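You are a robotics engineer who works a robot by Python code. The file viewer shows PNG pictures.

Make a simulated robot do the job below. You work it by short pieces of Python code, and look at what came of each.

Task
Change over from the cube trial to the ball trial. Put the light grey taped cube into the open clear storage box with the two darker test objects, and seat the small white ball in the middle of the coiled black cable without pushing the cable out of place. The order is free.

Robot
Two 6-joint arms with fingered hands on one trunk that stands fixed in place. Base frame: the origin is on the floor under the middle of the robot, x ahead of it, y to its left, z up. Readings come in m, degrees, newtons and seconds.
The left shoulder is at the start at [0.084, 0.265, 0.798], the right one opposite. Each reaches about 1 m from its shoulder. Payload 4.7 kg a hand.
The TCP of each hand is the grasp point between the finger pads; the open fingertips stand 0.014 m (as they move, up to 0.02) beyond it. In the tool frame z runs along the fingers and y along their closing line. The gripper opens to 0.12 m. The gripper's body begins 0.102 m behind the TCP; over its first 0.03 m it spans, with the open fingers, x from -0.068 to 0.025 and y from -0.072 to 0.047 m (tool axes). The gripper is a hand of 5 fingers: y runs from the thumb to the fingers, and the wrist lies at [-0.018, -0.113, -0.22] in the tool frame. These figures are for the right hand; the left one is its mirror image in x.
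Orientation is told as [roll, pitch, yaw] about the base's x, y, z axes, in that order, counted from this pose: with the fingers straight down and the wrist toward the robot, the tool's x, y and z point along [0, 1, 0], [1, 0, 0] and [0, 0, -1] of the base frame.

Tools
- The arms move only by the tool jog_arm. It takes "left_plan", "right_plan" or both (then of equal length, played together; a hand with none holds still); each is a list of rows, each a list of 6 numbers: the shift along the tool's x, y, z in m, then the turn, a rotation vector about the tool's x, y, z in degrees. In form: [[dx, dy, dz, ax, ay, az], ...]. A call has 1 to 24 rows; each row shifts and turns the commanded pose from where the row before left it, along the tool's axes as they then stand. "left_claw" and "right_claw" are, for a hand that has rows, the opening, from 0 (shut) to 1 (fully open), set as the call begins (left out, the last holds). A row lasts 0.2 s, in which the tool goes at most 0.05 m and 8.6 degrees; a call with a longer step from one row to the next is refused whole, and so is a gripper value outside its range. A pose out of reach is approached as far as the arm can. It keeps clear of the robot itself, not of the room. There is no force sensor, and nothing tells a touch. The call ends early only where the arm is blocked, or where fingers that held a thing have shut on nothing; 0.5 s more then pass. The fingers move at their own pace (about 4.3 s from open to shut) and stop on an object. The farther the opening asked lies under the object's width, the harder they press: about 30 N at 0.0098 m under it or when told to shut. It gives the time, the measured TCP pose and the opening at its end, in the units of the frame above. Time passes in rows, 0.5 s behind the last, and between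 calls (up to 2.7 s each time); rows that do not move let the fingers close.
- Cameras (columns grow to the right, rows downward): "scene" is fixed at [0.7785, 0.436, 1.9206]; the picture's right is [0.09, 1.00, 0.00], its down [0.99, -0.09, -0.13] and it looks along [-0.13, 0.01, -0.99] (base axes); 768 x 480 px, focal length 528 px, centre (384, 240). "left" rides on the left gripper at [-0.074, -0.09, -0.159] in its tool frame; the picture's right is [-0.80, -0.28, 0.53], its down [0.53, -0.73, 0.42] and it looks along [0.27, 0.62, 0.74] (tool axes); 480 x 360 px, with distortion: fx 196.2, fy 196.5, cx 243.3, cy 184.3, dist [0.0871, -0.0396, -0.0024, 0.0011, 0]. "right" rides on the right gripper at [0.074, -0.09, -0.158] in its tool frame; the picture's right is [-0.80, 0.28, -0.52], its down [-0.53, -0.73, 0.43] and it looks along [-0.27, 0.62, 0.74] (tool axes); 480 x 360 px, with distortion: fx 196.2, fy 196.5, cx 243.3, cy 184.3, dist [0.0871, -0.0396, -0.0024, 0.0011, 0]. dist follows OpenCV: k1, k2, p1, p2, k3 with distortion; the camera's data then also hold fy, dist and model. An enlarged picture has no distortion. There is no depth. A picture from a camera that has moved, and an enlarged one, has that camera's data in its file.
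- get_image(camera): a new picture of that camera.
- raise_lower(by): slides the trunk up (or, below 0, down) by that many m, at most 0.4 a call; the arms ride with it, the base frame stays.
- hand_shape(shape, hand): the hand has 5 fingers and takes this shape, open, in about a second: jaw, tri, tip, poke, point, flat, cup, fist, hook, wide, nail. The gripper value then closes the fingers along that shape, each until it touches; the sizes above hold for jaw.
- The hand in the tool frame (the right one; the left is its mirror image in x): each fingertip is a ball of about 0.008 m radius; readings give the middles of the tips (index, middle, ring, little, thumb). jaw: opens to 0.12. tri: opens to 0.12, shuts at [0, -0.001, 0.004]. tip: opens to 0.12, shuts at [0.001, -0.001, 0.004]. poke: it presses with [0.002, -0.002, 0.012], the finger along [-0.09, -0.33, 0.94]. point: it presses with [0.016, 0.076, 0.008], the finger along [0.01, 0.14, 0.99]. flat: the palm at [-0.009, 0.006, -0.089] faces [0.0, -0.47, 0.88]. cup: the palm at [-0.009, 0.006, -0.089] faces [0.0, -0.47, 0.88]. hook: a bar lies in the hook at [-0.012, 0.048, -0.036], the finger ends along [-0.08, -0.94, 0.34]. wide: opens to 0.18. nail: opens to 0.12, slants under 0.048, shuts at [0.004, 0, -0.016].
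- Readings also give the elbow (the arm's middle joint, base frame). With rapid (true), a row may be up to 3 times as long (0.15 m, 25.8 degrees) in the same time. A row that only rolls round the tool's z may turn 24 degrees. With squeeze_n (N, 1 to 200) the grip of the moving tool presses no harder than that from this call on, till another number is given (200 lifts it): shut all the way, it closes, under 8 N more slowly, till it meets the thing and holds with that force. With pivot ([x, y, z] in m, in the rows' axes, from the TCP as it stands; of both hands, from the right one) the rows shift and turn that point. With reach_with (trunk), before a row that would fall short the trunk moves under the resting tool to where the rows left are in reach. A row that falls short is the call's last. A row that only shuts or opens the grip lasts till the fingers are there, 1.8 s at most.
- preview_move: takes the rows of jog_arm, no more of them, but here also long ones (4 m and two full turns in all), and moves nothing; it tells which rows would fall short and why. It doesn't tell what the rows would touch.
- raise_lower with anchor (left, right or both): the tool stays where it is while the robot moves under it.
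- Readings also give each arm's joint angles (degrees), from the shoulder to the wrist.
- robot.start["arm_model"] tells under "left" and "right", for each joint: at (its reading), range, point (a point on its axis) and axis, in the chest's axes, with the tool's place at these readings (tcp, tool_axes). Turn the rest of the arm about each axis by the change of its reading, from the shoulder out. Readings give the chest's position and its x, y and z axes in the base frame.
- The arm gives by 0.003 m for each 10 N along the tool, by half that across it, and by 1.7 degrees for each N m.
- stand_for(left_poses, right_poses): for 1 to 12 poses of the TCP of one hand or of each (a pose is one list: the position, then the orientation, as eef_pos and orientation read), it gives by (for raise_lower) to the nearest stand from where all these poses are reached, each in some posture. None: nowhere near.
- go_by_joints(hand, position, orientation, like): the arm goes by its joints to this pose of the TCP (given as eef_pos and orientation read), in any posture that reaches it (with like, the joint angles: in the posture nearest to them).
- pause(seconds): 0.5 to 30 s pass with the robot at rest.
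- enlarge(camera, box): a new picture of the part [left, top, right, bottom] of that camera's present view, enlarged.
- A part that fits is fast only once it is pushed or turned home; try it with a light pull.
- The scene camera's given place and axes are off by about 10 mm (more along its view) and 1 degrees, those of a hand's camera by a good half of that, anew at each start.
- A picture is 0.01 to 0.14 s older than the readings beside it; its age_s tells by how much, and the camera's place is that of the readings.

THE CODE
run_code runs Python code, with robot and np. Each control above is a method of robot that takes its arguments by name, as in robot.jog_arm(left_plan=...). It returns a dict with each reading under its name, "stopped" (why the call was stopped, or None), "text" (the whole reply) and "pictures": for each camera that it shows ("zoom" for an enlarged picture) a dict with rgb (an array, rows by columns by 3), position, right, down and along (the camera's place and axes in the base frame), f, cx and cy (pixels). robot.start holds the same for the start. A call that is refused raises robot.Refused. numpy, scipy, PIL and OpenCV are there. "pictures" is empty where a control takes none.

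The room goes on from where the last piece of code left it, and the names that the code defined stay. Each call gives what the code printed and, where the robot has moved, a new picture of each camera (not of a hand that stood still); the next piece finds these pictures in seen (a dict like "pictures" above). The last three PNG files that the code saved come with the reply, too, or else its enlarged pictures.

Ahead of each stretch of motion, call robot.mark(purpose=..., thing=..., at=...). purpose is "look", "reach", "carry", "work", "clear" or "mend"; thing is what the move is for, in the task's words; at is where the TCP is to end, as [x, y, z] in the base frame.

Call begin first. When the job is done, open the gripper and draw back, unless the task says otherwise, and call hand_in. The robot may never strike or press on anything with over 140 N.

Request:
begin()

```text
The code runs in /workdir/runs/start0.
time: 0.0
left_eef_pos: [0.3372, 0.487, 1.0665]
left_orientation: [-0.1, 0.1, 0.1]
left_finger_gap: 0.1195
left_shape: jaw
left_fingertips: [[-0.0069, 0.0683, 0.0043], [0.0134, 0.068, 0.0054], [0.0331, 0.0686, 0.0001], [0.0511, 0.0668, -0.0216], [0.0006, -0.069, 0.003]]
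left_joint angles: [39.8, 138.0, 0.0, 94.8, 134.3, -88.1, 14.3]
left_elbow: [-0.0282, 0.5583, 1.0842]
right_eef_pos: [0.6881, 0.0469, 1.096]
right_orientation: [-0.1, 0.1, -0.1]
right_finger_gap: 0.1197
right_shape: jaw
right_fingertips: [[0.0066, 0.068, 0.0048], [-0.0132, 0.0682, 0.0045], [-0.0329, 0.0689, -0.0003], [-0.0514, 0.0668, -0.0221], [-0.0009, -0.0688, 0.0029]]
right_joint angles: [125.3, 7.3, 0.0, 30.8, 14.3, -114.7, 26.8]
right_elbow: [0.4121, -0.1067, 1.0622]
trunk travel left (down, up): [-0.269, 0.671]
chest position: [0.0012, 0.0017, 0.7934]
chest axes: [[1.0, 0.0004, -0.0029], [-0.0004, 1.0, -0.0024], [0.0029, 0.0024, 1.0]]
at 0 s; pictures: scene, right, left
```

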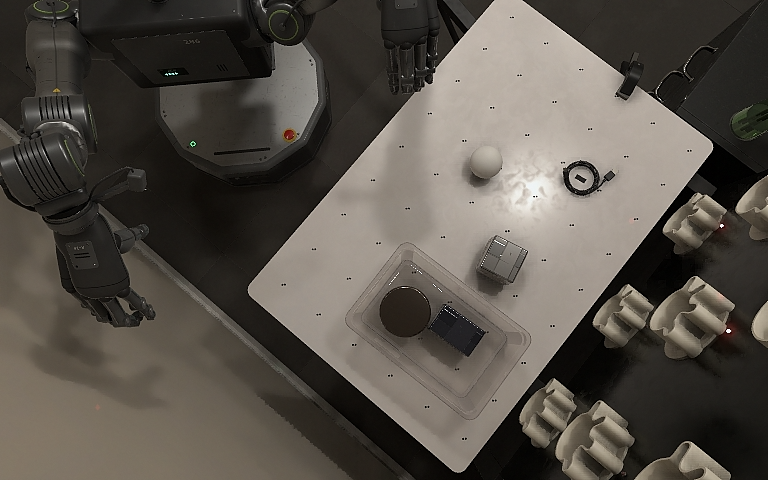

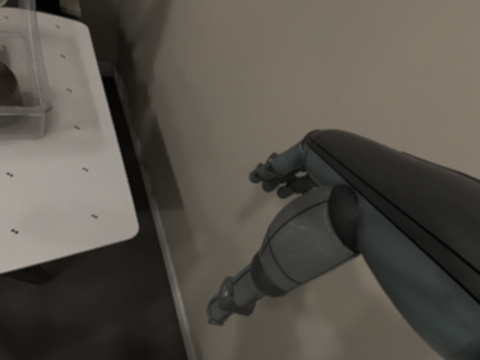

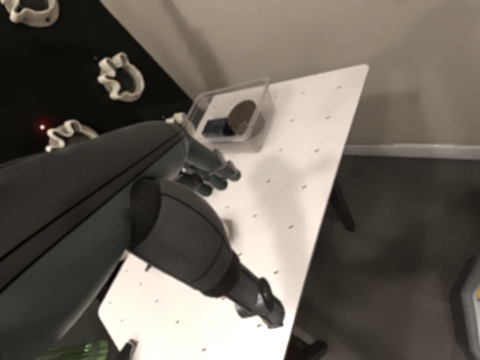

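```python
import json
for k,v in robot.start.items():
    if k!='pictures': print(k, v)
for c,p in robot.start['pictures'].items():
    print(c,{k:v for k,v in p.items() if k!='rgb'})
z1=robot.enlarge(camera='scene',box=[450,120,642,240])
z2=robot.enlarge(camera='scene',box=[440,210,568,300])
z3=robot.enlarge(camera='scene',box=[320,220,560,430])
for z in (z1,z2,z3):
    print(z['text']); print({k:(v if k!='rgb' else v.shape) for k,v in z['pictures']['zoom'].items()})
```

```text
stopped None
text time: 0.0
left_eef_pos: [0.3372, 0.487, 1.0665]
left_orientation: [-0.1, 0.1, 0.1]
left_finger_gap: 0.1195
left_shape: jaw
left_fingertips: [[-0.0069, 0.0683, 0.0043], [0.0134, 0.068, 0.0054], [0.0331, 0.0686, 0.0001], [0.0511, 0.0668, -0.0216], [0.0006, -0.069, 0.003]]
left_joint angles: [39.8, 138.0, 0.0, 94.8, 134.3, -88.1, 14.3]
left_elbow: [-0.0282, 0.5583, 1.0842]
right_eef_pos: [0.6881, 0.0469, 1.096]
right_orientation: [-0.1, 0.1, -0.1]
right_finger_gap: 0.1197
right_shape: jaw
right_fingertips: [[0.0066, 0.068, 0.0048], [-0.0132, 0.0682, 0.0045], [-0.0329, 0.0689, -0.0003], [-0.0514, 0.0668, -0.0221], [-0.0009, -0.0688, 0.0029]]
right_joint angles: [125.3, 7.3, 0.0, 30.8, 14.3, -114.7, 26.8]
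right_elbow: [0.4121, -0.1067, 1.0622]
trunk travel left (down, up): [-0.269, 0.671]
chest position: [0.0012, 0.0017, 0.7934]
chest axes: [[1.0, 0.0004, -0.0029], [-0.0004, 1.0, -0.0024], [0.0029, 0.0024, 1.0]]
time 0.0
left_eef_pos [0.3372, 0.487, 1.0665]
left_orientation [-0.1, 0.1, 0.1]
left_finger_gap 0.1195
left_shape jaw
left_fingertips [[-0.0069, 0.0683, 0.0043], [0.0134, 0.068, 0.0054], [0.0331, 0.0686, 0.0001], [0.0511, 0.0668, -0.0216], [0.0006, -0.069, 0.003]]
left_joint angles [39.8, 138.0, 0.0, 94.8, 134.3, -88.1, 14.3]
left_elbow [-0.0282, 0.5583, 1.0842]
right_eef_pos [0.6881, 0.0469, 1.096]
right_orientation [-0.1, 0.1, -0.1]
right_finger_gap 0.1197
right_shape jaw
right_fingertips [[0.0066, 0.068, 0.0048], [-0.0132, 0.0682, 0.0045], [-0.0329, 0.0689, -0.0003], [-0.0514, 0.0668, -0.0221], [-0.0009, -0.0688, 0.0029]]
right_joint angles [125.3, 7.3, 0.0, 30.8, 14.3, -114.7, 26.8]
right_elbow [0.4121, -0.1067, 1.0622]
trunk travel left (down, up) [-0.269, 0.671]
chest position [0.0012, 0.0017, 0.7934]
chest axes [[1.0, 0.0004, -0.0029], [-0.0004, 1.0, -0.0024], [0.0029, 0.0024, 1.0]]
arm_model {'left': {'at': [39.83, 137.97, 0.0, 94.82, 134.33, -88.07, 14.33], 'range': [[-66.0, 170.0], [-23.0, 147.0], [0.0, 0.0], [2.0, 144.0], [-164.0, 164.0], [-115.0, 115.0], [-172.0, 172.0]], 'point': [[0.0677, 0.1894, 0.001], [0.082, 0.2634, 0.0061], [0.0398, 0.3535, 0.0868], [-0.0339, 0.5574, 0.295], [0.0401, 0.5536, 0.3753], [0.2155, 0.4984, 0.4992], [0.2488, 0.4986, 0.4554]], 'axis': [[0.0009, -0.9546, -0.2978], [0.7662, -0.1907, 0.6137], [0.0, 0.0, 0.0], [0.5517, 0.685, -0.4759], [-0.7911, 0.2491, -0.5586], [-0.1966, -0.9684, -0.1534], [-0.6055, -0.0031, 0.7958]], 'slides': [False, False, False, False, False, False, False], 'tcp': [0.3299, 0.4814, 0.2793], 'tool_axes':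 [[-0.0003, 1.0, 0.0037], [1.0, 0.0003, 0.0047], [0.0047, 0.0037, -1.0]]}, 'right': {'at': [125.3, 7.33, 0.0, 30.81, 14.3, -114.7, 26.78], 'range': [[-66.0, 170.0], [-23.0, 147.0], [0.0, 0.0], [2.0, 144.0], [-164.0, 164.0], [-115.0, 115.0], [-172.0, 172.0]], 'point': [[0.0677, -0.1932, 0.0001], [0.0858, -0.2584, 0.0336], [0.1886, -0.216, 0.0972], [0.4097, -0.1095, 0.2708], [0.4801, -0.0683, 0.3435], [0.5671, 0.0219, 0.5264], [0.6004, 0.022, 0.4826]], 'axis': [[-0.0009, -0.956, 0.2932], [0.5801, -0.2393, -0.7786], [0.0, 0.0, 0.0], [0.1386, -0.9129, 0.3839], [0.3923, 0.4065, 0.8251], [0.3589, -0.8936, 0.2696], [0.6056, 0.0031, -0.7958]], 'slides': [False, False, False, False, False, False, False], 'tcp': [0.6816, 0.0406, 0.3067], 'tool_axes': [[-0.0003, 1.0, 0.0037], [1.0, 0.0003, 0.0047], [0.0047, 0.0037, -1.0]]}}
scene {'position': array([0.7785, 0.436 , 1.9206]), 'right': array([0.0945, 0.9955, 0.    ]), 'down': array([ 0.9867, -0.0937, -0.1325]), 'along': array([-0.132 ,  0.0125, -0.9912]), 'f': 527.6, 'cx': 384.0, 'cy': 240.0, 'age_s': 0.04}
right {'position': array([0.5969, 0.1219, 1.2534]), 'right': array([ 0.2798, -0.8028,  0.5266]), 'down': array([-0.7326, -0.5331, -0.4234]), 'along': array([ 0.6205, -0.2672, -0.7372]), 'f': 196.2, 'cx': 243.3, 'cy': 184.3, 'fy': 196.5, 'dist': array([ 0.0871, -0.0396, -0.0024,  0.0011,  0.    ]), 'model': 'radial', 'age_s': 0.026}
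left {'position': array([0.2459, 0.4121, 1.2261]), 'right': array([-0.279 , -0.8042, -0.5249]), 'down': array([-0.7325,  0.5317, -0.4251]), 'along': array([ 0.621 ,  0.2659, -0.7373]), 'f': 196.2, 'cx': 243.3, 'cy': 184.3, 'fy': 196.5, 'dist': array([ 0.0871, -0.0396, -0.0024,  0.0011,  0.    ]), 'model': 'radial', 'age_s': 0.034}
4.00 times; it has an f, cx and cy of its own
{'position': array([0.7785, 0.436 , 1.9206]), 'right': array([0.0945, 0.9955, 0.    ]), 'down': array([ 0.9867, -0.0937, -0.1325]), 'along': array([-0.132 ,  0.0125, -0.9912]), 'f': 2110.2, 'cx': -264.0, 'cy': 480.0, 'age_s': 0.04, 'rgb': (480, 768, 3)}
5.33 times; it has an f, cx and cy of its own
{'position': array([0.7785, 0.436 , 1.9206]), 'right': array([0.0945, 0.9955, 0.    ]), 'down': array([ 0.9867, -0.0937, -0.1325]), 'along': array([-0.132 ,  0.0125, -0.9912]), 'f': 2813.6, 'cx': -256.0, 'cy': 160.0, 'age_s': 0.04, 'rgb': (480, 768, 3)}
2.29 times; it has an f, cx and cy of its own
{'position': array([0.7785, 0.436 , 1.9206]), 'right': array([0.0945, 0.9955, 0.    ]), 'down': array([ 0.9867, -0.0937, -0.1325]), 'along': array([-0.132 ,  0.0125, -0.9912]), 'f': 1205.8, 'cx': 256.0, 'cy': 45.7, 'age_s': 0.04, 'rgb': (480, 768, 3)}
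at 0 s; pictures: 002_zoom.png, 003_zoom.png, 004_zoom.png
```

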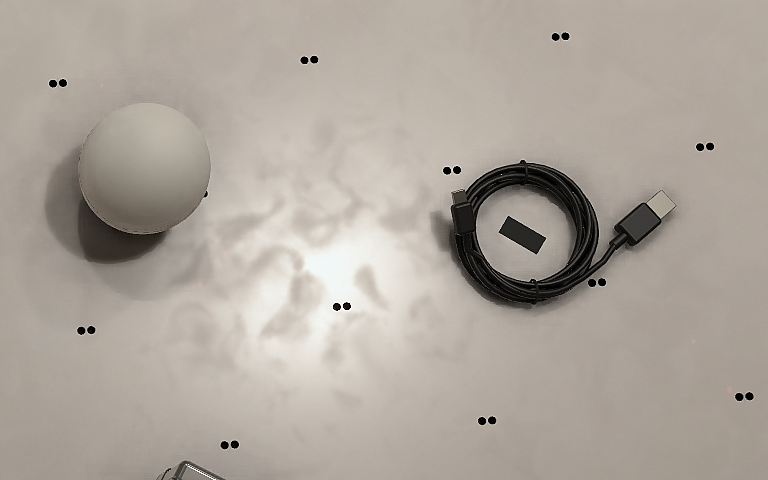

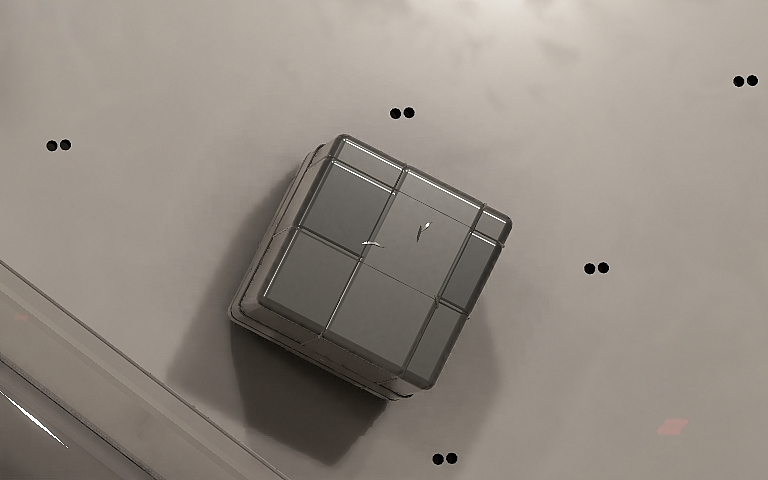

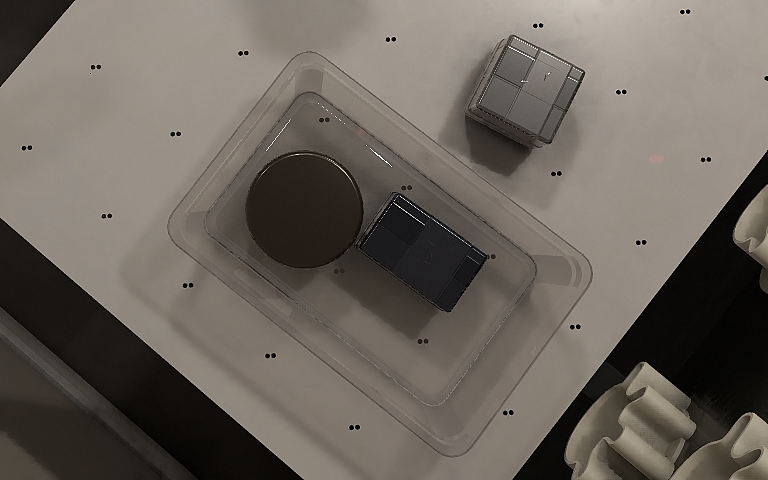

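```python
import cv2
from PIL import Image
S0=robot.start['pictures']
zl1=robot.enlarge(camera='left',box=[160,40,400,220])['pictures']['zoom']
zl2=robot.enlarge(camera='left',box=[80,160,347,360])['pictures']['zoom']
zr1=robot.enlarge(camera='right',box=[0,0,200,300])['pictures']['zoom']
for z in (zl1,zl2,zr1):
    print({k:(v if k!='rgb' else v.shape) for k,v in z.items()})
```

```text
{'position': array([0.2459, 0.4121, 1.2261]), 'right': array([-0.279 , -0.8042, -0.5249]), 'down': array([-0.7325,  0.5317, -0.4251]), 'along': array([ 0.621 ,  0.2659, -0.7373]), 'f': 404.4, 'cx': 169.3, 'cy': 285.3, 'age_s': 0.034, 'rgb': (358, 480, 3)}
{'position': array([0.2459, 0.4121, 1.2261]), 'right': array([-0.279 , -0.8042, -0.5249]), 'down': array([-0.7325,  0.5317, -0.4251]), 'along': array([ 0.621 ,  0.2659, -0.7373]), 'f': 363.0, 'cx': 291.9, 'cy': 44.6, 'age_s': 0.034, 'rgb': (358, 480, 3)}
{'position': array([0.5969, 0.1219, 1.2534]), 'right': array([ 0.2798, -0.8028,  0.5266]), 'down': array([-0.7326, -0.5331, -0.4234]), 'along': array([ 0.6205, -0.2672, -0.7372]), 'f': 230.4, 'cx': 361.9, 'cy': 224.6, 'age_s': 0.026, 'rgb': (358, 480, 3)}
at 0 s; pictures: 005_zoom.png, 006_zoom.png, 007_zoom.png
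```

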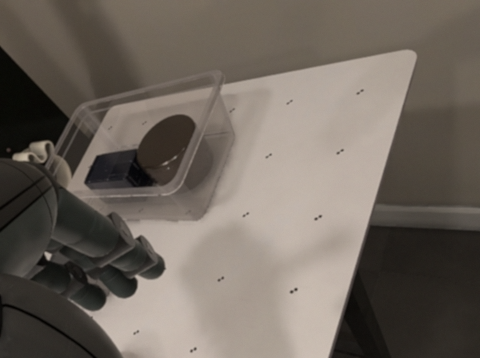

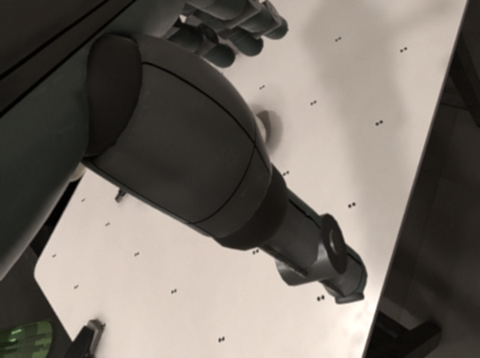

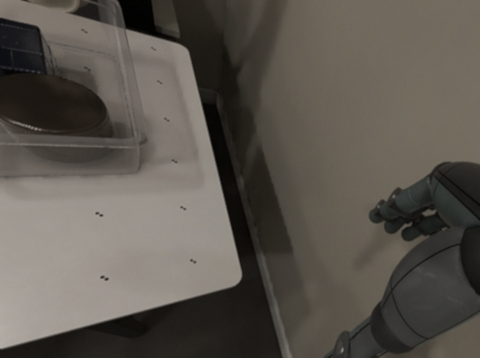

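```python
from scipy.spatial.transform import Rotation as Rot
from scipy.optimize import least_squares
def ray(p,u,v):
    if 'dist' in p and p.get('dist') is not None:
        K=np.array([[p['f'],0,p['cx']],[0,p.get('fy',p['f']),p['cy']],[0,0,1]])
        x,y=cv2.undistortPoints(np.array([[[u,v]]],float),K,np.array(p['dist'],float))[0,0]
    else:
        x,y=(u-p['cx'])/p['f'],(v-p['cy'])/p['f']
    d=x*np.array(p['right'])+y*np.array(p['down'])+np.array(p['along'])
    return np.array(p['position'],float),d/np.linalg.norm(d)
def onz(p,u,v,z):
    o,d=ray(p,u,v); return o+d*(z-o[2])/d[2]
def proj(p,X):
    X=np.atleast_2d(X)-p['position']
    c=np.stack([X@p['right'],X@p['down'],X@p['along']],1)
    if 'dist' in p and p.get('dist') is not None:
        K=np.array([[p['f'],0,p['cx']],[0,p.get('fy',p['f']),p['cy']],[0,0,1]])
        return cv2.projectPoints(c,np.zeros(3),np.zeros(3),K,np.array(p['dist'],float))[0][:,0]
    return np.stack([c[:,0]/c[:,2]*p['f']+p['cx'],c[:,1]/c[:,2]*p['f']+p['cy']],1)
def tri(obs):
    A=np.zeros((3,3));b=np.zeros(3);R=[]
    for p,u,v in obs:
        o,d=ray(p,u,v);M=np.eye(3)-np.outer(d,d);A+=M;b+=M@o;R.append((M,o))
    X=np.linalg.solve(A,b);return X,[np.linalg.norm(M@(X-o)) for M,o in R]
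# table corner near the wall
print(tri([(S0['scene'],248,290),(zl1,415,52),(zr1,240,282)]))
print(tri([(S0['scene'],284,285),(zl1,360,92),(zr1,193,261)]))
print(tri([(S0['scene'],314,249),(zl1,340,152),(zr1,104,278)]))
im=Image.fromarray(S0['scene']['rgb']).resize((1536,960),Image.LANCZOS); im.save('scene2x.png')
Image.fromarray(S0['left']['rgb']).resize((1440,1080),Image.LANCZOS).save('left3x.png')
```

```text
(array([0.71046651, 0.13847908, 0.79494111]), [np.float64(0.013646554831573753), np.float64(0.007145142355836728), np.float64(0.008088483599049782)])
(array([0.70759993, 0.2175547 , 0.79589984]), [np.float64(0.012005212711797874), np.float64(0.007262127971271496), np.float64(0.00636196803656948)])
(array([0.63712344, 0.28857184, 0.79520881]), [np.float64(0.010647190842769834), np.float64(0.007157357998593684), np.float64(0.0051601263246273425)])
at 0 s; pictures: scene2x.png, left3x.png
```

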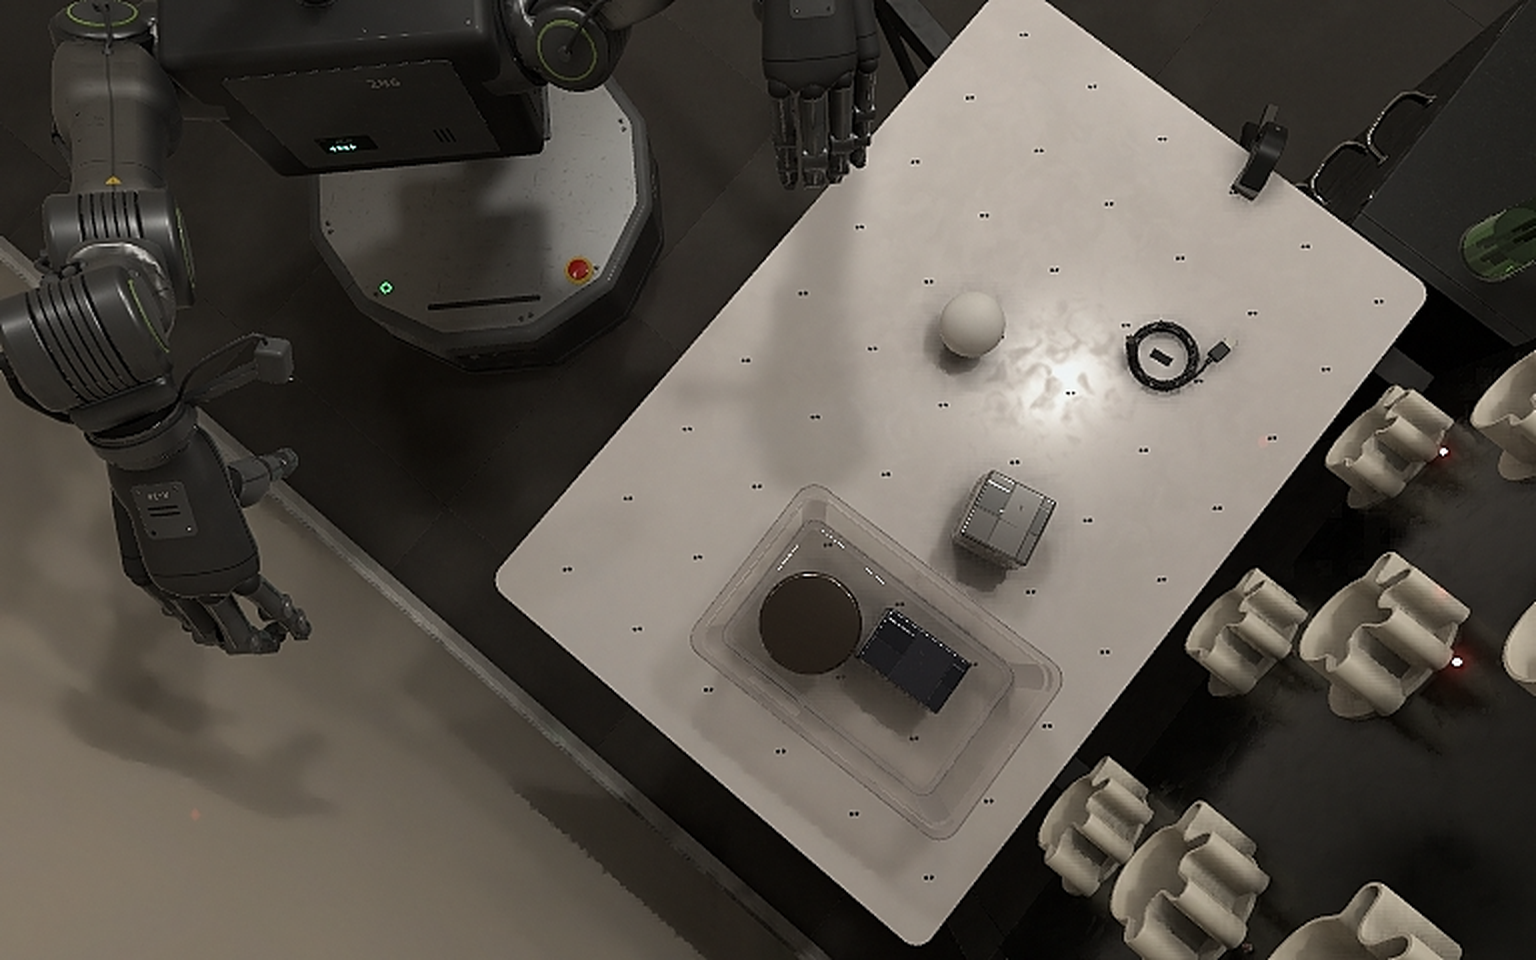

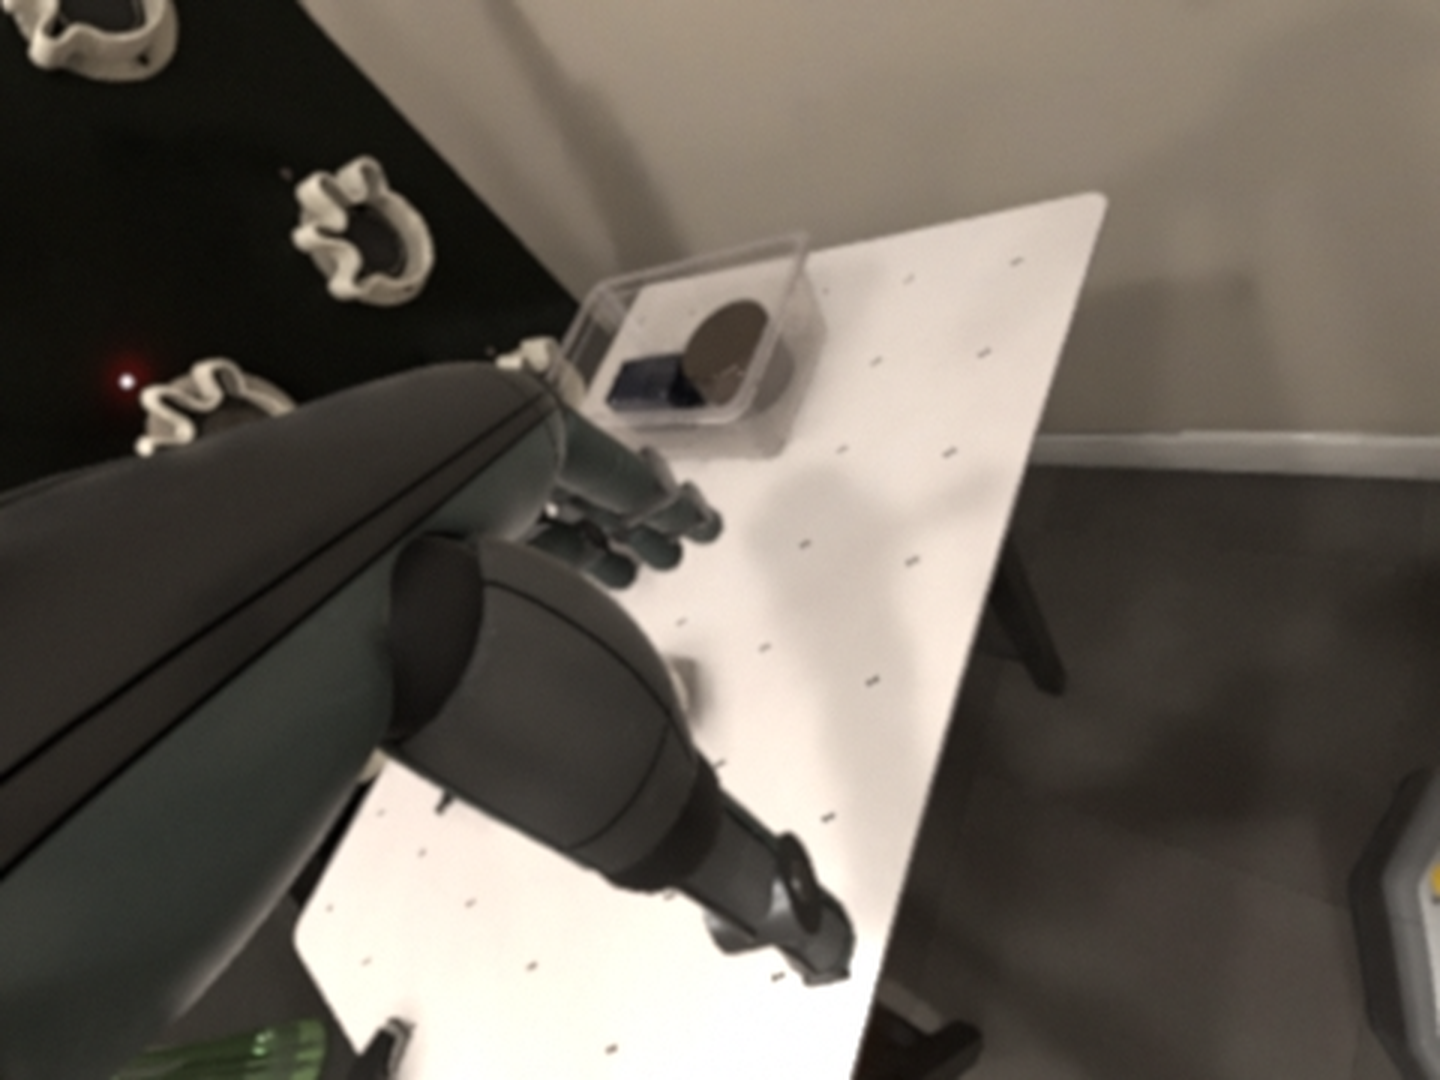

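```python
from scipy import ndimage as ndi
def dots(p,bg=15,thr=0.82,minA=2,maxA=400,dil=0):
    g=p['rgb'].astype(np.float32).mean(2)
    b=cv2.medianBlur(g.astype(np.uint8),bg).astype(np.float32)
    r=g/(b+1)
    m=(r<thr)&(b>70)
    mm=ndi.binary_dilation(m,iterations=dil) if dil else m
    L,n=ndi.label(mm);out=[]
    for i,s in enumerate(ndi.find_objects(L)):
        k=(L[s]==i+1)
        A=(k&m[s]).sum()
        if minA<=A<=maxA and max(k.shape)<bg*1.2:
            w=np.clip(1-r[s],0,1)*k
            cy,cx=ndi.center_of_mass(w)
            out.append((cx+s[1].start+.5,cy+s[0].start+.5,A))
    return np.array(out)
approx=np.array([[1024,35],[970,98],[915,162],[859,227],[803,293],[746,360],[687,429],[628,498],[567,570],[1092,87],[1039,150],[984,215],[929,282],[872,349],[815,417],[757,486],[698,557],[637,629],[1162,139],[1109,204],[1054,270],[943,405],[886,474],[708,690],[1180,258],[1126,325],[1070,393],[1015,462],[781,751],[1305,246],[1252,313],[1143,450],[1088,520],[1031,592],[854,814],[1379,301],[1326,369],[1272,438],[1217,508],[1162,579],[1105,652],[1047,726],[989,801],[929,877]])/2
d=dots(S0['scene'],bg=11,dil=1)
SD=[]
for a in approx:
    j=np.argmin(np.linalg.norm(d[:,:2]-a,axis=1))
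    if np.linalg.norm(d[j,:2]-a)<2: SD.append(d[j,:2])
    else: print('miss',a)
SD=np.array(SD)
W=np.array([onz(S0['scene'],u,v,0.795) for u,v in SD])
print(np.round(W[:,:2],4))
e1=(W[8]-W[0])/8; e2=W[9]-W[0]
print(np.linalg.norm(e1),np.linalg.norm(e2))
IJ=np.round(np.linalg.lstsq(np.stack([e1,e2],1),(W-W[0]).T,rcond=None)[0].T)
print(IJ.T)
for nm,p in (('l',S0['left']),('r',S0['right'])):
    img=cv2.resize(p['rgb'],None,fx=3,fy=3,interpolation=cv2.INTER_CUBIC)
    for q in proj(p,W):
        if abs(q).max()<1000: cv2.circle(img,(int(q[0]*3),int(q[1]*3)),5,(255,0,0),1)
    dd=dots(p,bg=11,thr=0.92,dil=1)
    for q in dd: cv2.circle(img,(int(q[0]*3),int(q[1]*3)),9,(0,200,0),1)
    Image.fromarray(img).save(nm+'_ov.png')
```

```text
miss [494.5 400.5]
[[0.1464 0.7894]
 [0.2162 0.7187]
 [0.2861 0.6488]
 [0.356  0.5788]
 [0.4258 0.5084]
 [0.4951 0.4389]
 [0.5651 0.3686]
 [0.6343 0.2989]
 [0.7041 0.2286]
 [0.2159 0.8581]
 [0.2859 0.7885]
 [0.3557 0.7178]
 [0.4256 0.6475]
 [0.4952 0.5776]
 [0.565  0.508 ]
 [0.6345 0.4377]
 [0.7044 0.3679]
 [0.7738 0.298 ]
 [0.2856 0.9282]
 [0.3554 0.8583]
 [0.4255 0.7875]
 [0.565  0.6478]
 [0.6345 0.5776]
 [0.8436 0.3667]
 [0.4251 0.9278]
 [0.4954 0.8575]
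 [0.5649 0.7868]
 [0.6346 0.7171]
 [0.9135 0.4366]
 [0.4249 1.0687]
 [0.4951 0.9976]
 [0.6348 0.8575]
 [0.7045 0.7872]
 [0.7744 0.7164]
 [0.9833 0.5058]
 [0.495  1.1383]
 [0.5651 1.0678]
 [0.6347 0.9975]
 [0.7046 0.9273]
 [0.7747 0.8566]
 [0.8442 0.7863]
 [0.9141 0.7159]
 [1.0535 0.5753]]
0.09886881822210135 0.09770144569121286
[[ 0.  1.  2.  3.  4.  5.  6.  7.  8. -0.  1.  2.  3.  4.  5.  6.  7.  8.
  -0.  1.  2.  4.  5.  8.  1.  2.  3.  4.  8. -0.  1.  3.  4.  5.  8. -0.
   1.  2.  3.  4.  5.  6.  8.]
 [ 0. -0. -0.  0. -0.  0.  0.  0. -0.  1.  1.  1.  1.  1.  1.  1.  1.  1.
   2.  2.  2.  2.  2.  2.  3.  3.  3.  3.  3.  4.  4.  4.  4.  4.  4.  5.
   5.  5.  5.  5.  5.  5.  5.]]
at 0 s; pictures: l_ov.png, r_ov.png
```

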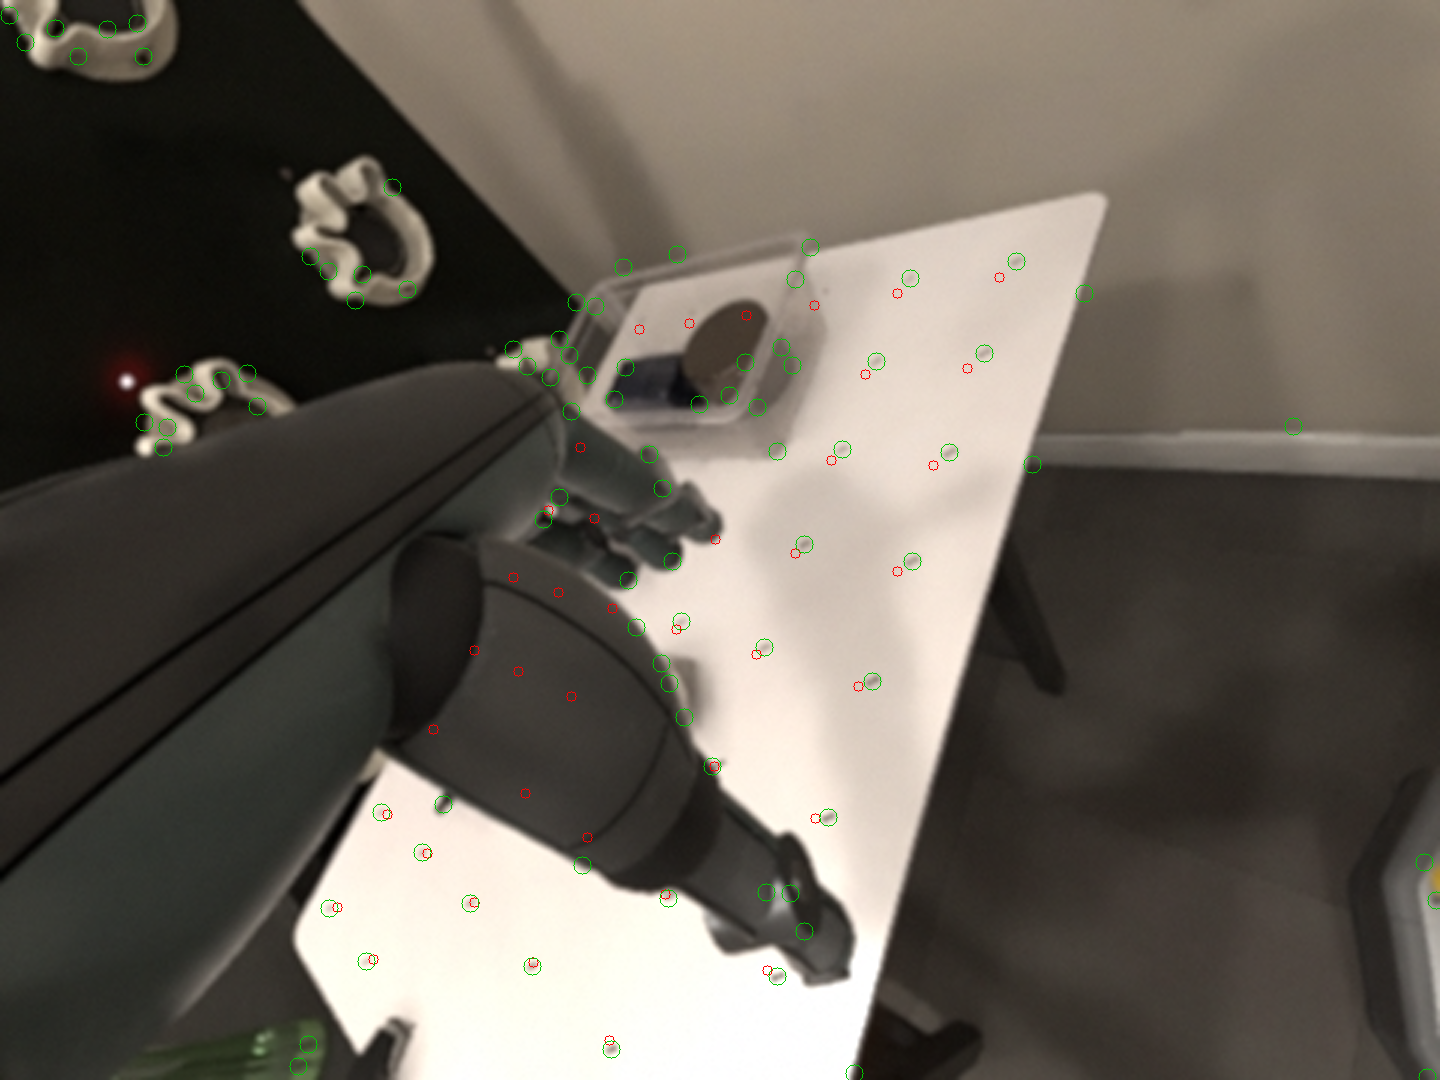

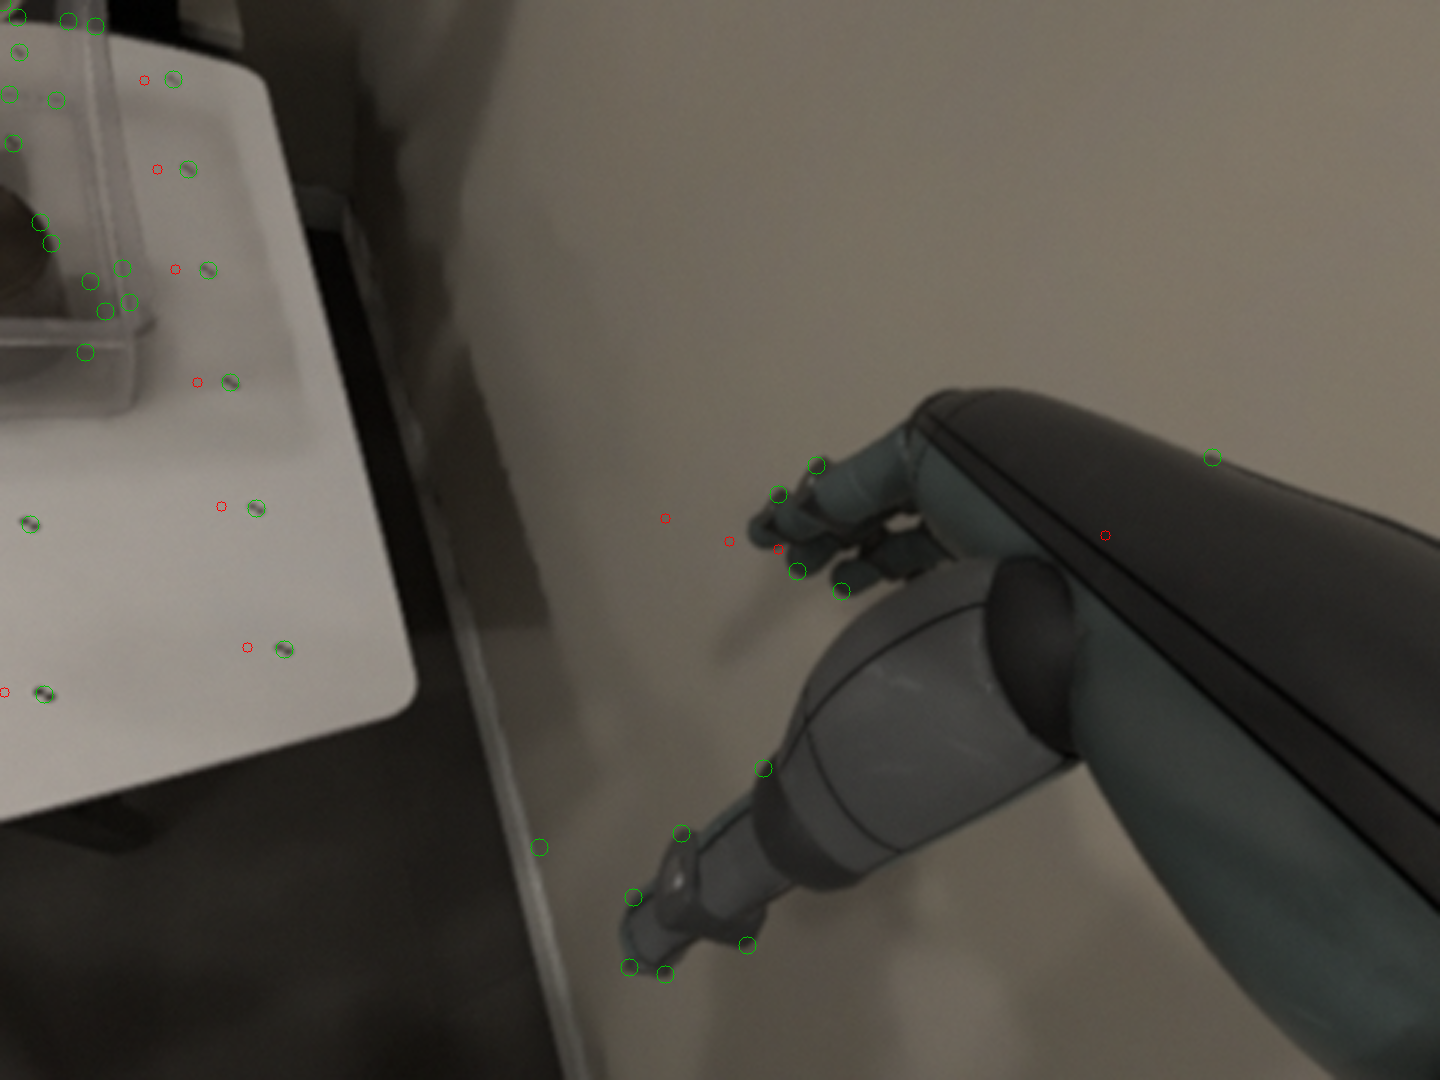

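```python
def match(p,pts3x,ij):
    dd=dots(p,bg=11,thr=0.92,dil=1);o=[]
    for a,k in zip(pts3x,ij):
        a=np.array(a)/3;j=np.argmin(np.linalg.norm(dd[:,:2]-a,axis=1))
        o.append((k,dd[j,:2]))
    return o
def nearest_ij(p,uv):
    X=onz(p,uv[0]/3,uv[1]/3,0.795)
    return np.round(np.linalg.lstsq(np.stack([e1,e2],1),X-W[0],rcond=None)[0])
Lp=[(1016,261),(910,278),(984,353),(876,361),(949,452),(842,449),(912,561),(804,544),(681,621),(764,647),(872,681),(828,817),(777,976),(611,1049),(532,966),(470,903),(422,852),(381,812),(329,908),(366,961)]
Rp=[(173,79),(188,169),(208,270),(230,382),(256,508),(284,649),(30,524),(44,694)]
OBS=[('scene',S0['scene'],list(zip(IJ,SD))),
     ('left',S0['left'],match(S0['left'],Lp,[nearest_ij(S0['left'],a) for a in Lp])),
     ('right',S0['right'],match(S0['right'],Rp,[(8,5),(8,4),(8,3),(8,2),(8,1),(8,0),(7,1),(7,0)]))]
CI={'scene':0,'left':1,'right':2}
def corr(p,c):
    B=np.stack([p['right'],p['down'],p['along']],1)
    U,_,Vt=np.linalg.svd(B);B=U@Vt
    q=dict(p);q['position']=p['position']+B@c[:3]
    B2=B@Rot.from_rotvec(c[3:6]).as_matrix()
    q['right'],q['down'],q['along']=B2.T
    return q
def grid(g,ij):
    ij=np.atleast_2d(np.array(ij,float));a=g[2];s=g[3]
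    u=np.array([np.cos(a),np.sin(a)]);v=np.array([-np.sin(a),np.cos(a)])
    xy=g[:2]+s*(ij[:,:1]*u+ij[:,1:]*v)
    return np.c_[xy,np.full(len(ij),g[4])]
SIG=np.array([[.008,.008,.015]+[np.radians(.8)]*3,[.004,.004,.006]+[np.radians(.45)]*3,[.004,.004,.006]+[np.radians(.45)]*3])
EXTRA=[] # (cam, pic, X, uv, sigma_px)
def resid(x):
    g=x[:5];C=x[5:].reshape(3,6);r=[(C/SIG).ravel()]
    for c,p,o in OBS:
        q=corr(p,C[CI[c]])
        r.append(((proj(q,grid(g,[k for k,_ in o]))-np.array([u for _,u in o]))/0.35).ravel())
    for c,p,X,uv,s in EXTRA:
        r.append(((proj(corr(p,C[CI[c]]),X)-uv)/s).ravel())
    return np.concatenate(r)
def fit():
    global G,CC
    x0=np.r_[W[0,:2],-np.pi/4,0.1,0.795,np.zeros(18)]
    s=least_squares(resid,x0,x_scale='jac')
    cov=np.linalg.inv(s.jac.T@s.jac)
    G=s.x[:5];CC=s.x[5:].reshape(3,6)
    print('grid',np.round(G,4),'sd',np.round(np.sqrt(np.diag(cov))[:5],4))
    print(np.round(np.c_[CC[:,:3]*1000,np.degrees(CC[:,3:])],2)); print('rms',np.sqrt(np.mean(s.fun[18:]**2)), 'max',abs(s.fun[18:]).max())
    return s
s=fit()
R0=np.array([[0,1,0],[1,0,0],[0,0,-1.]]).T
def Rof(rpy): return Rot.from_euler('xyz',rpy,degrees=True).as_matrix()@R0
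def rpyof(R): return Rot.from_matrix(R@R0.T).as_euler('xyz',degrees=True)
def tips(st,h): return np.array(st[h+'_eef_pos'])+np.array(st[h+'_fingertips'])@Rof(st[h+'_orientation']).T
zh={}
for h,box in (('left',[350,20,478,110]),('right',[60,215,220,335])):
    z=robot.enlarge(camera='scene',box=box)['pictures']['zoom'];zh[h]=z
    img=z['rgb'].copy(); img=(255*(img/255.)**0.6).astype(np.uint8)
    for q in proj(z,tips(robot.start,h)): cv2.circle(img,(int(q[0]),int(q[1])),3,(255,0,0),1)
    for q in proj(corr(z,CC[0]),tips(robot.start,h)): cv2.circle(img,(int(q[0]),int(q[1])),int(z['f']*0.008/0.87),(0,255,0),1)
    Image.fromarray(img).save(h+'_h.png')
```

```text
grid [ 0.1463  0.7728 -0.7881  0.0988  0.8055] sd [0.0051 0.006  0.0048 0.0011 0.0065]
[[ -5.37  -0.54 -14.16  -0.04  -0.52   0.06]
 [ -0.89  -0.25   5.12   0.44   0.19  -0.27]
 [ -0.56   1.14  -2.64  -0.02  -0.32  -0.32]]
rms 0.4193109472618337 max 1.3150751084581966
at 0 s; pictures: left_h.png, right_h.png
```

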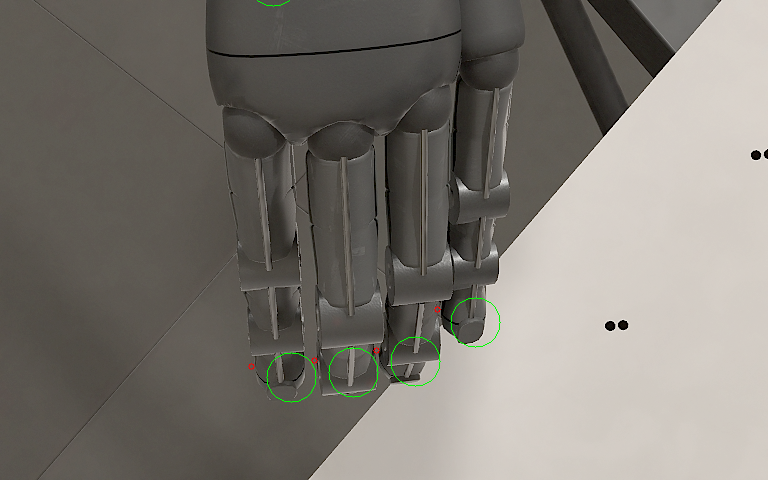

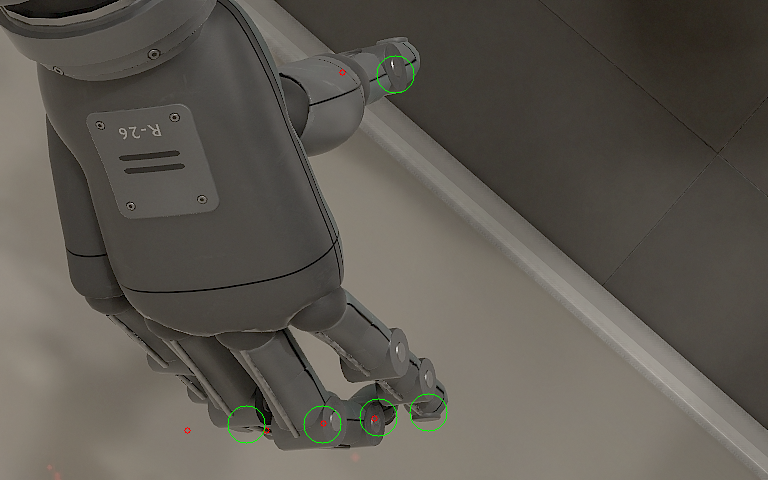

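```python
tl=tips(robot.start,'left');tr=tips(robot.start,'right')
EXTRA[:]=[('scene',zh['left'],tl[3],np.array([465,322]),5),('scene',zh['left'],tl[0],np.array([278,372]),7),
 ('scene',zh['right'],tr[4],np.array([402,62]),7),('scene',zh['right'],tr[0],np.array([430,405]),7),
 ('left',S0['left'],tl[0],np.array([702,522])/3,2),('left',S0['left'],tl[1],np.array([660,548])/3,2),('left',S0['left'],tl[2],np.array([615,567])/3,2)]
s=fit(); print(np.round(s.fun[-14:],1))
def zoom(cam,box,name=None,gam=0.7,scale=1):
    z=robot.enlarge(camera=cam,box=box)['pictures']['zoom']
    if name:
        img=(255*(z['rgb']/255.)**gam).astype(np.uint8)
        if scale!=1: img=cv2.resize(img,None,fx=scale,fy=scale,interpolation=cv2.INTER_CUBIC)
        Image.fromarray(img).save(name+'.png')
    return z
zb1=zoom('scene',[380,295,580,425],'box1',scale=2)
zb2=zoom('scene',[320,232,520,362],'box2',scale=2)
zc=zoom('scene',[530,138,658,218],'cable',scale=2)
```

```text
grid [ 0.1426  0.78   -0.7881  0.1001  0.7989] sd [0.0021 0.0021 0.0032 0.0004 0.0024]
[[-2.510e+00  2.440e+00 -2.262e+01 -5.000e-02 -5.000e-01  6.000e-02]
 [-1.700e+00  3.200e+00  5.170e+00  4.300e-01  2.000e-01 -2.800e-01]
 [ 1.300e-01  6.600e-01 -8.600e-01  1.000e-02 -2.400e-01 -3.400e-01]]
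rms 0.4198324493164416 max 1.3024867785104888
[-0.2 -0.2  0.6  0.6 -0.6  0.7  0.  -0.5 -0.5 -0.1  0.2  0.4  0.   0.4]
at 0 s; pictures: box1.png, box2.png, cable.png
```

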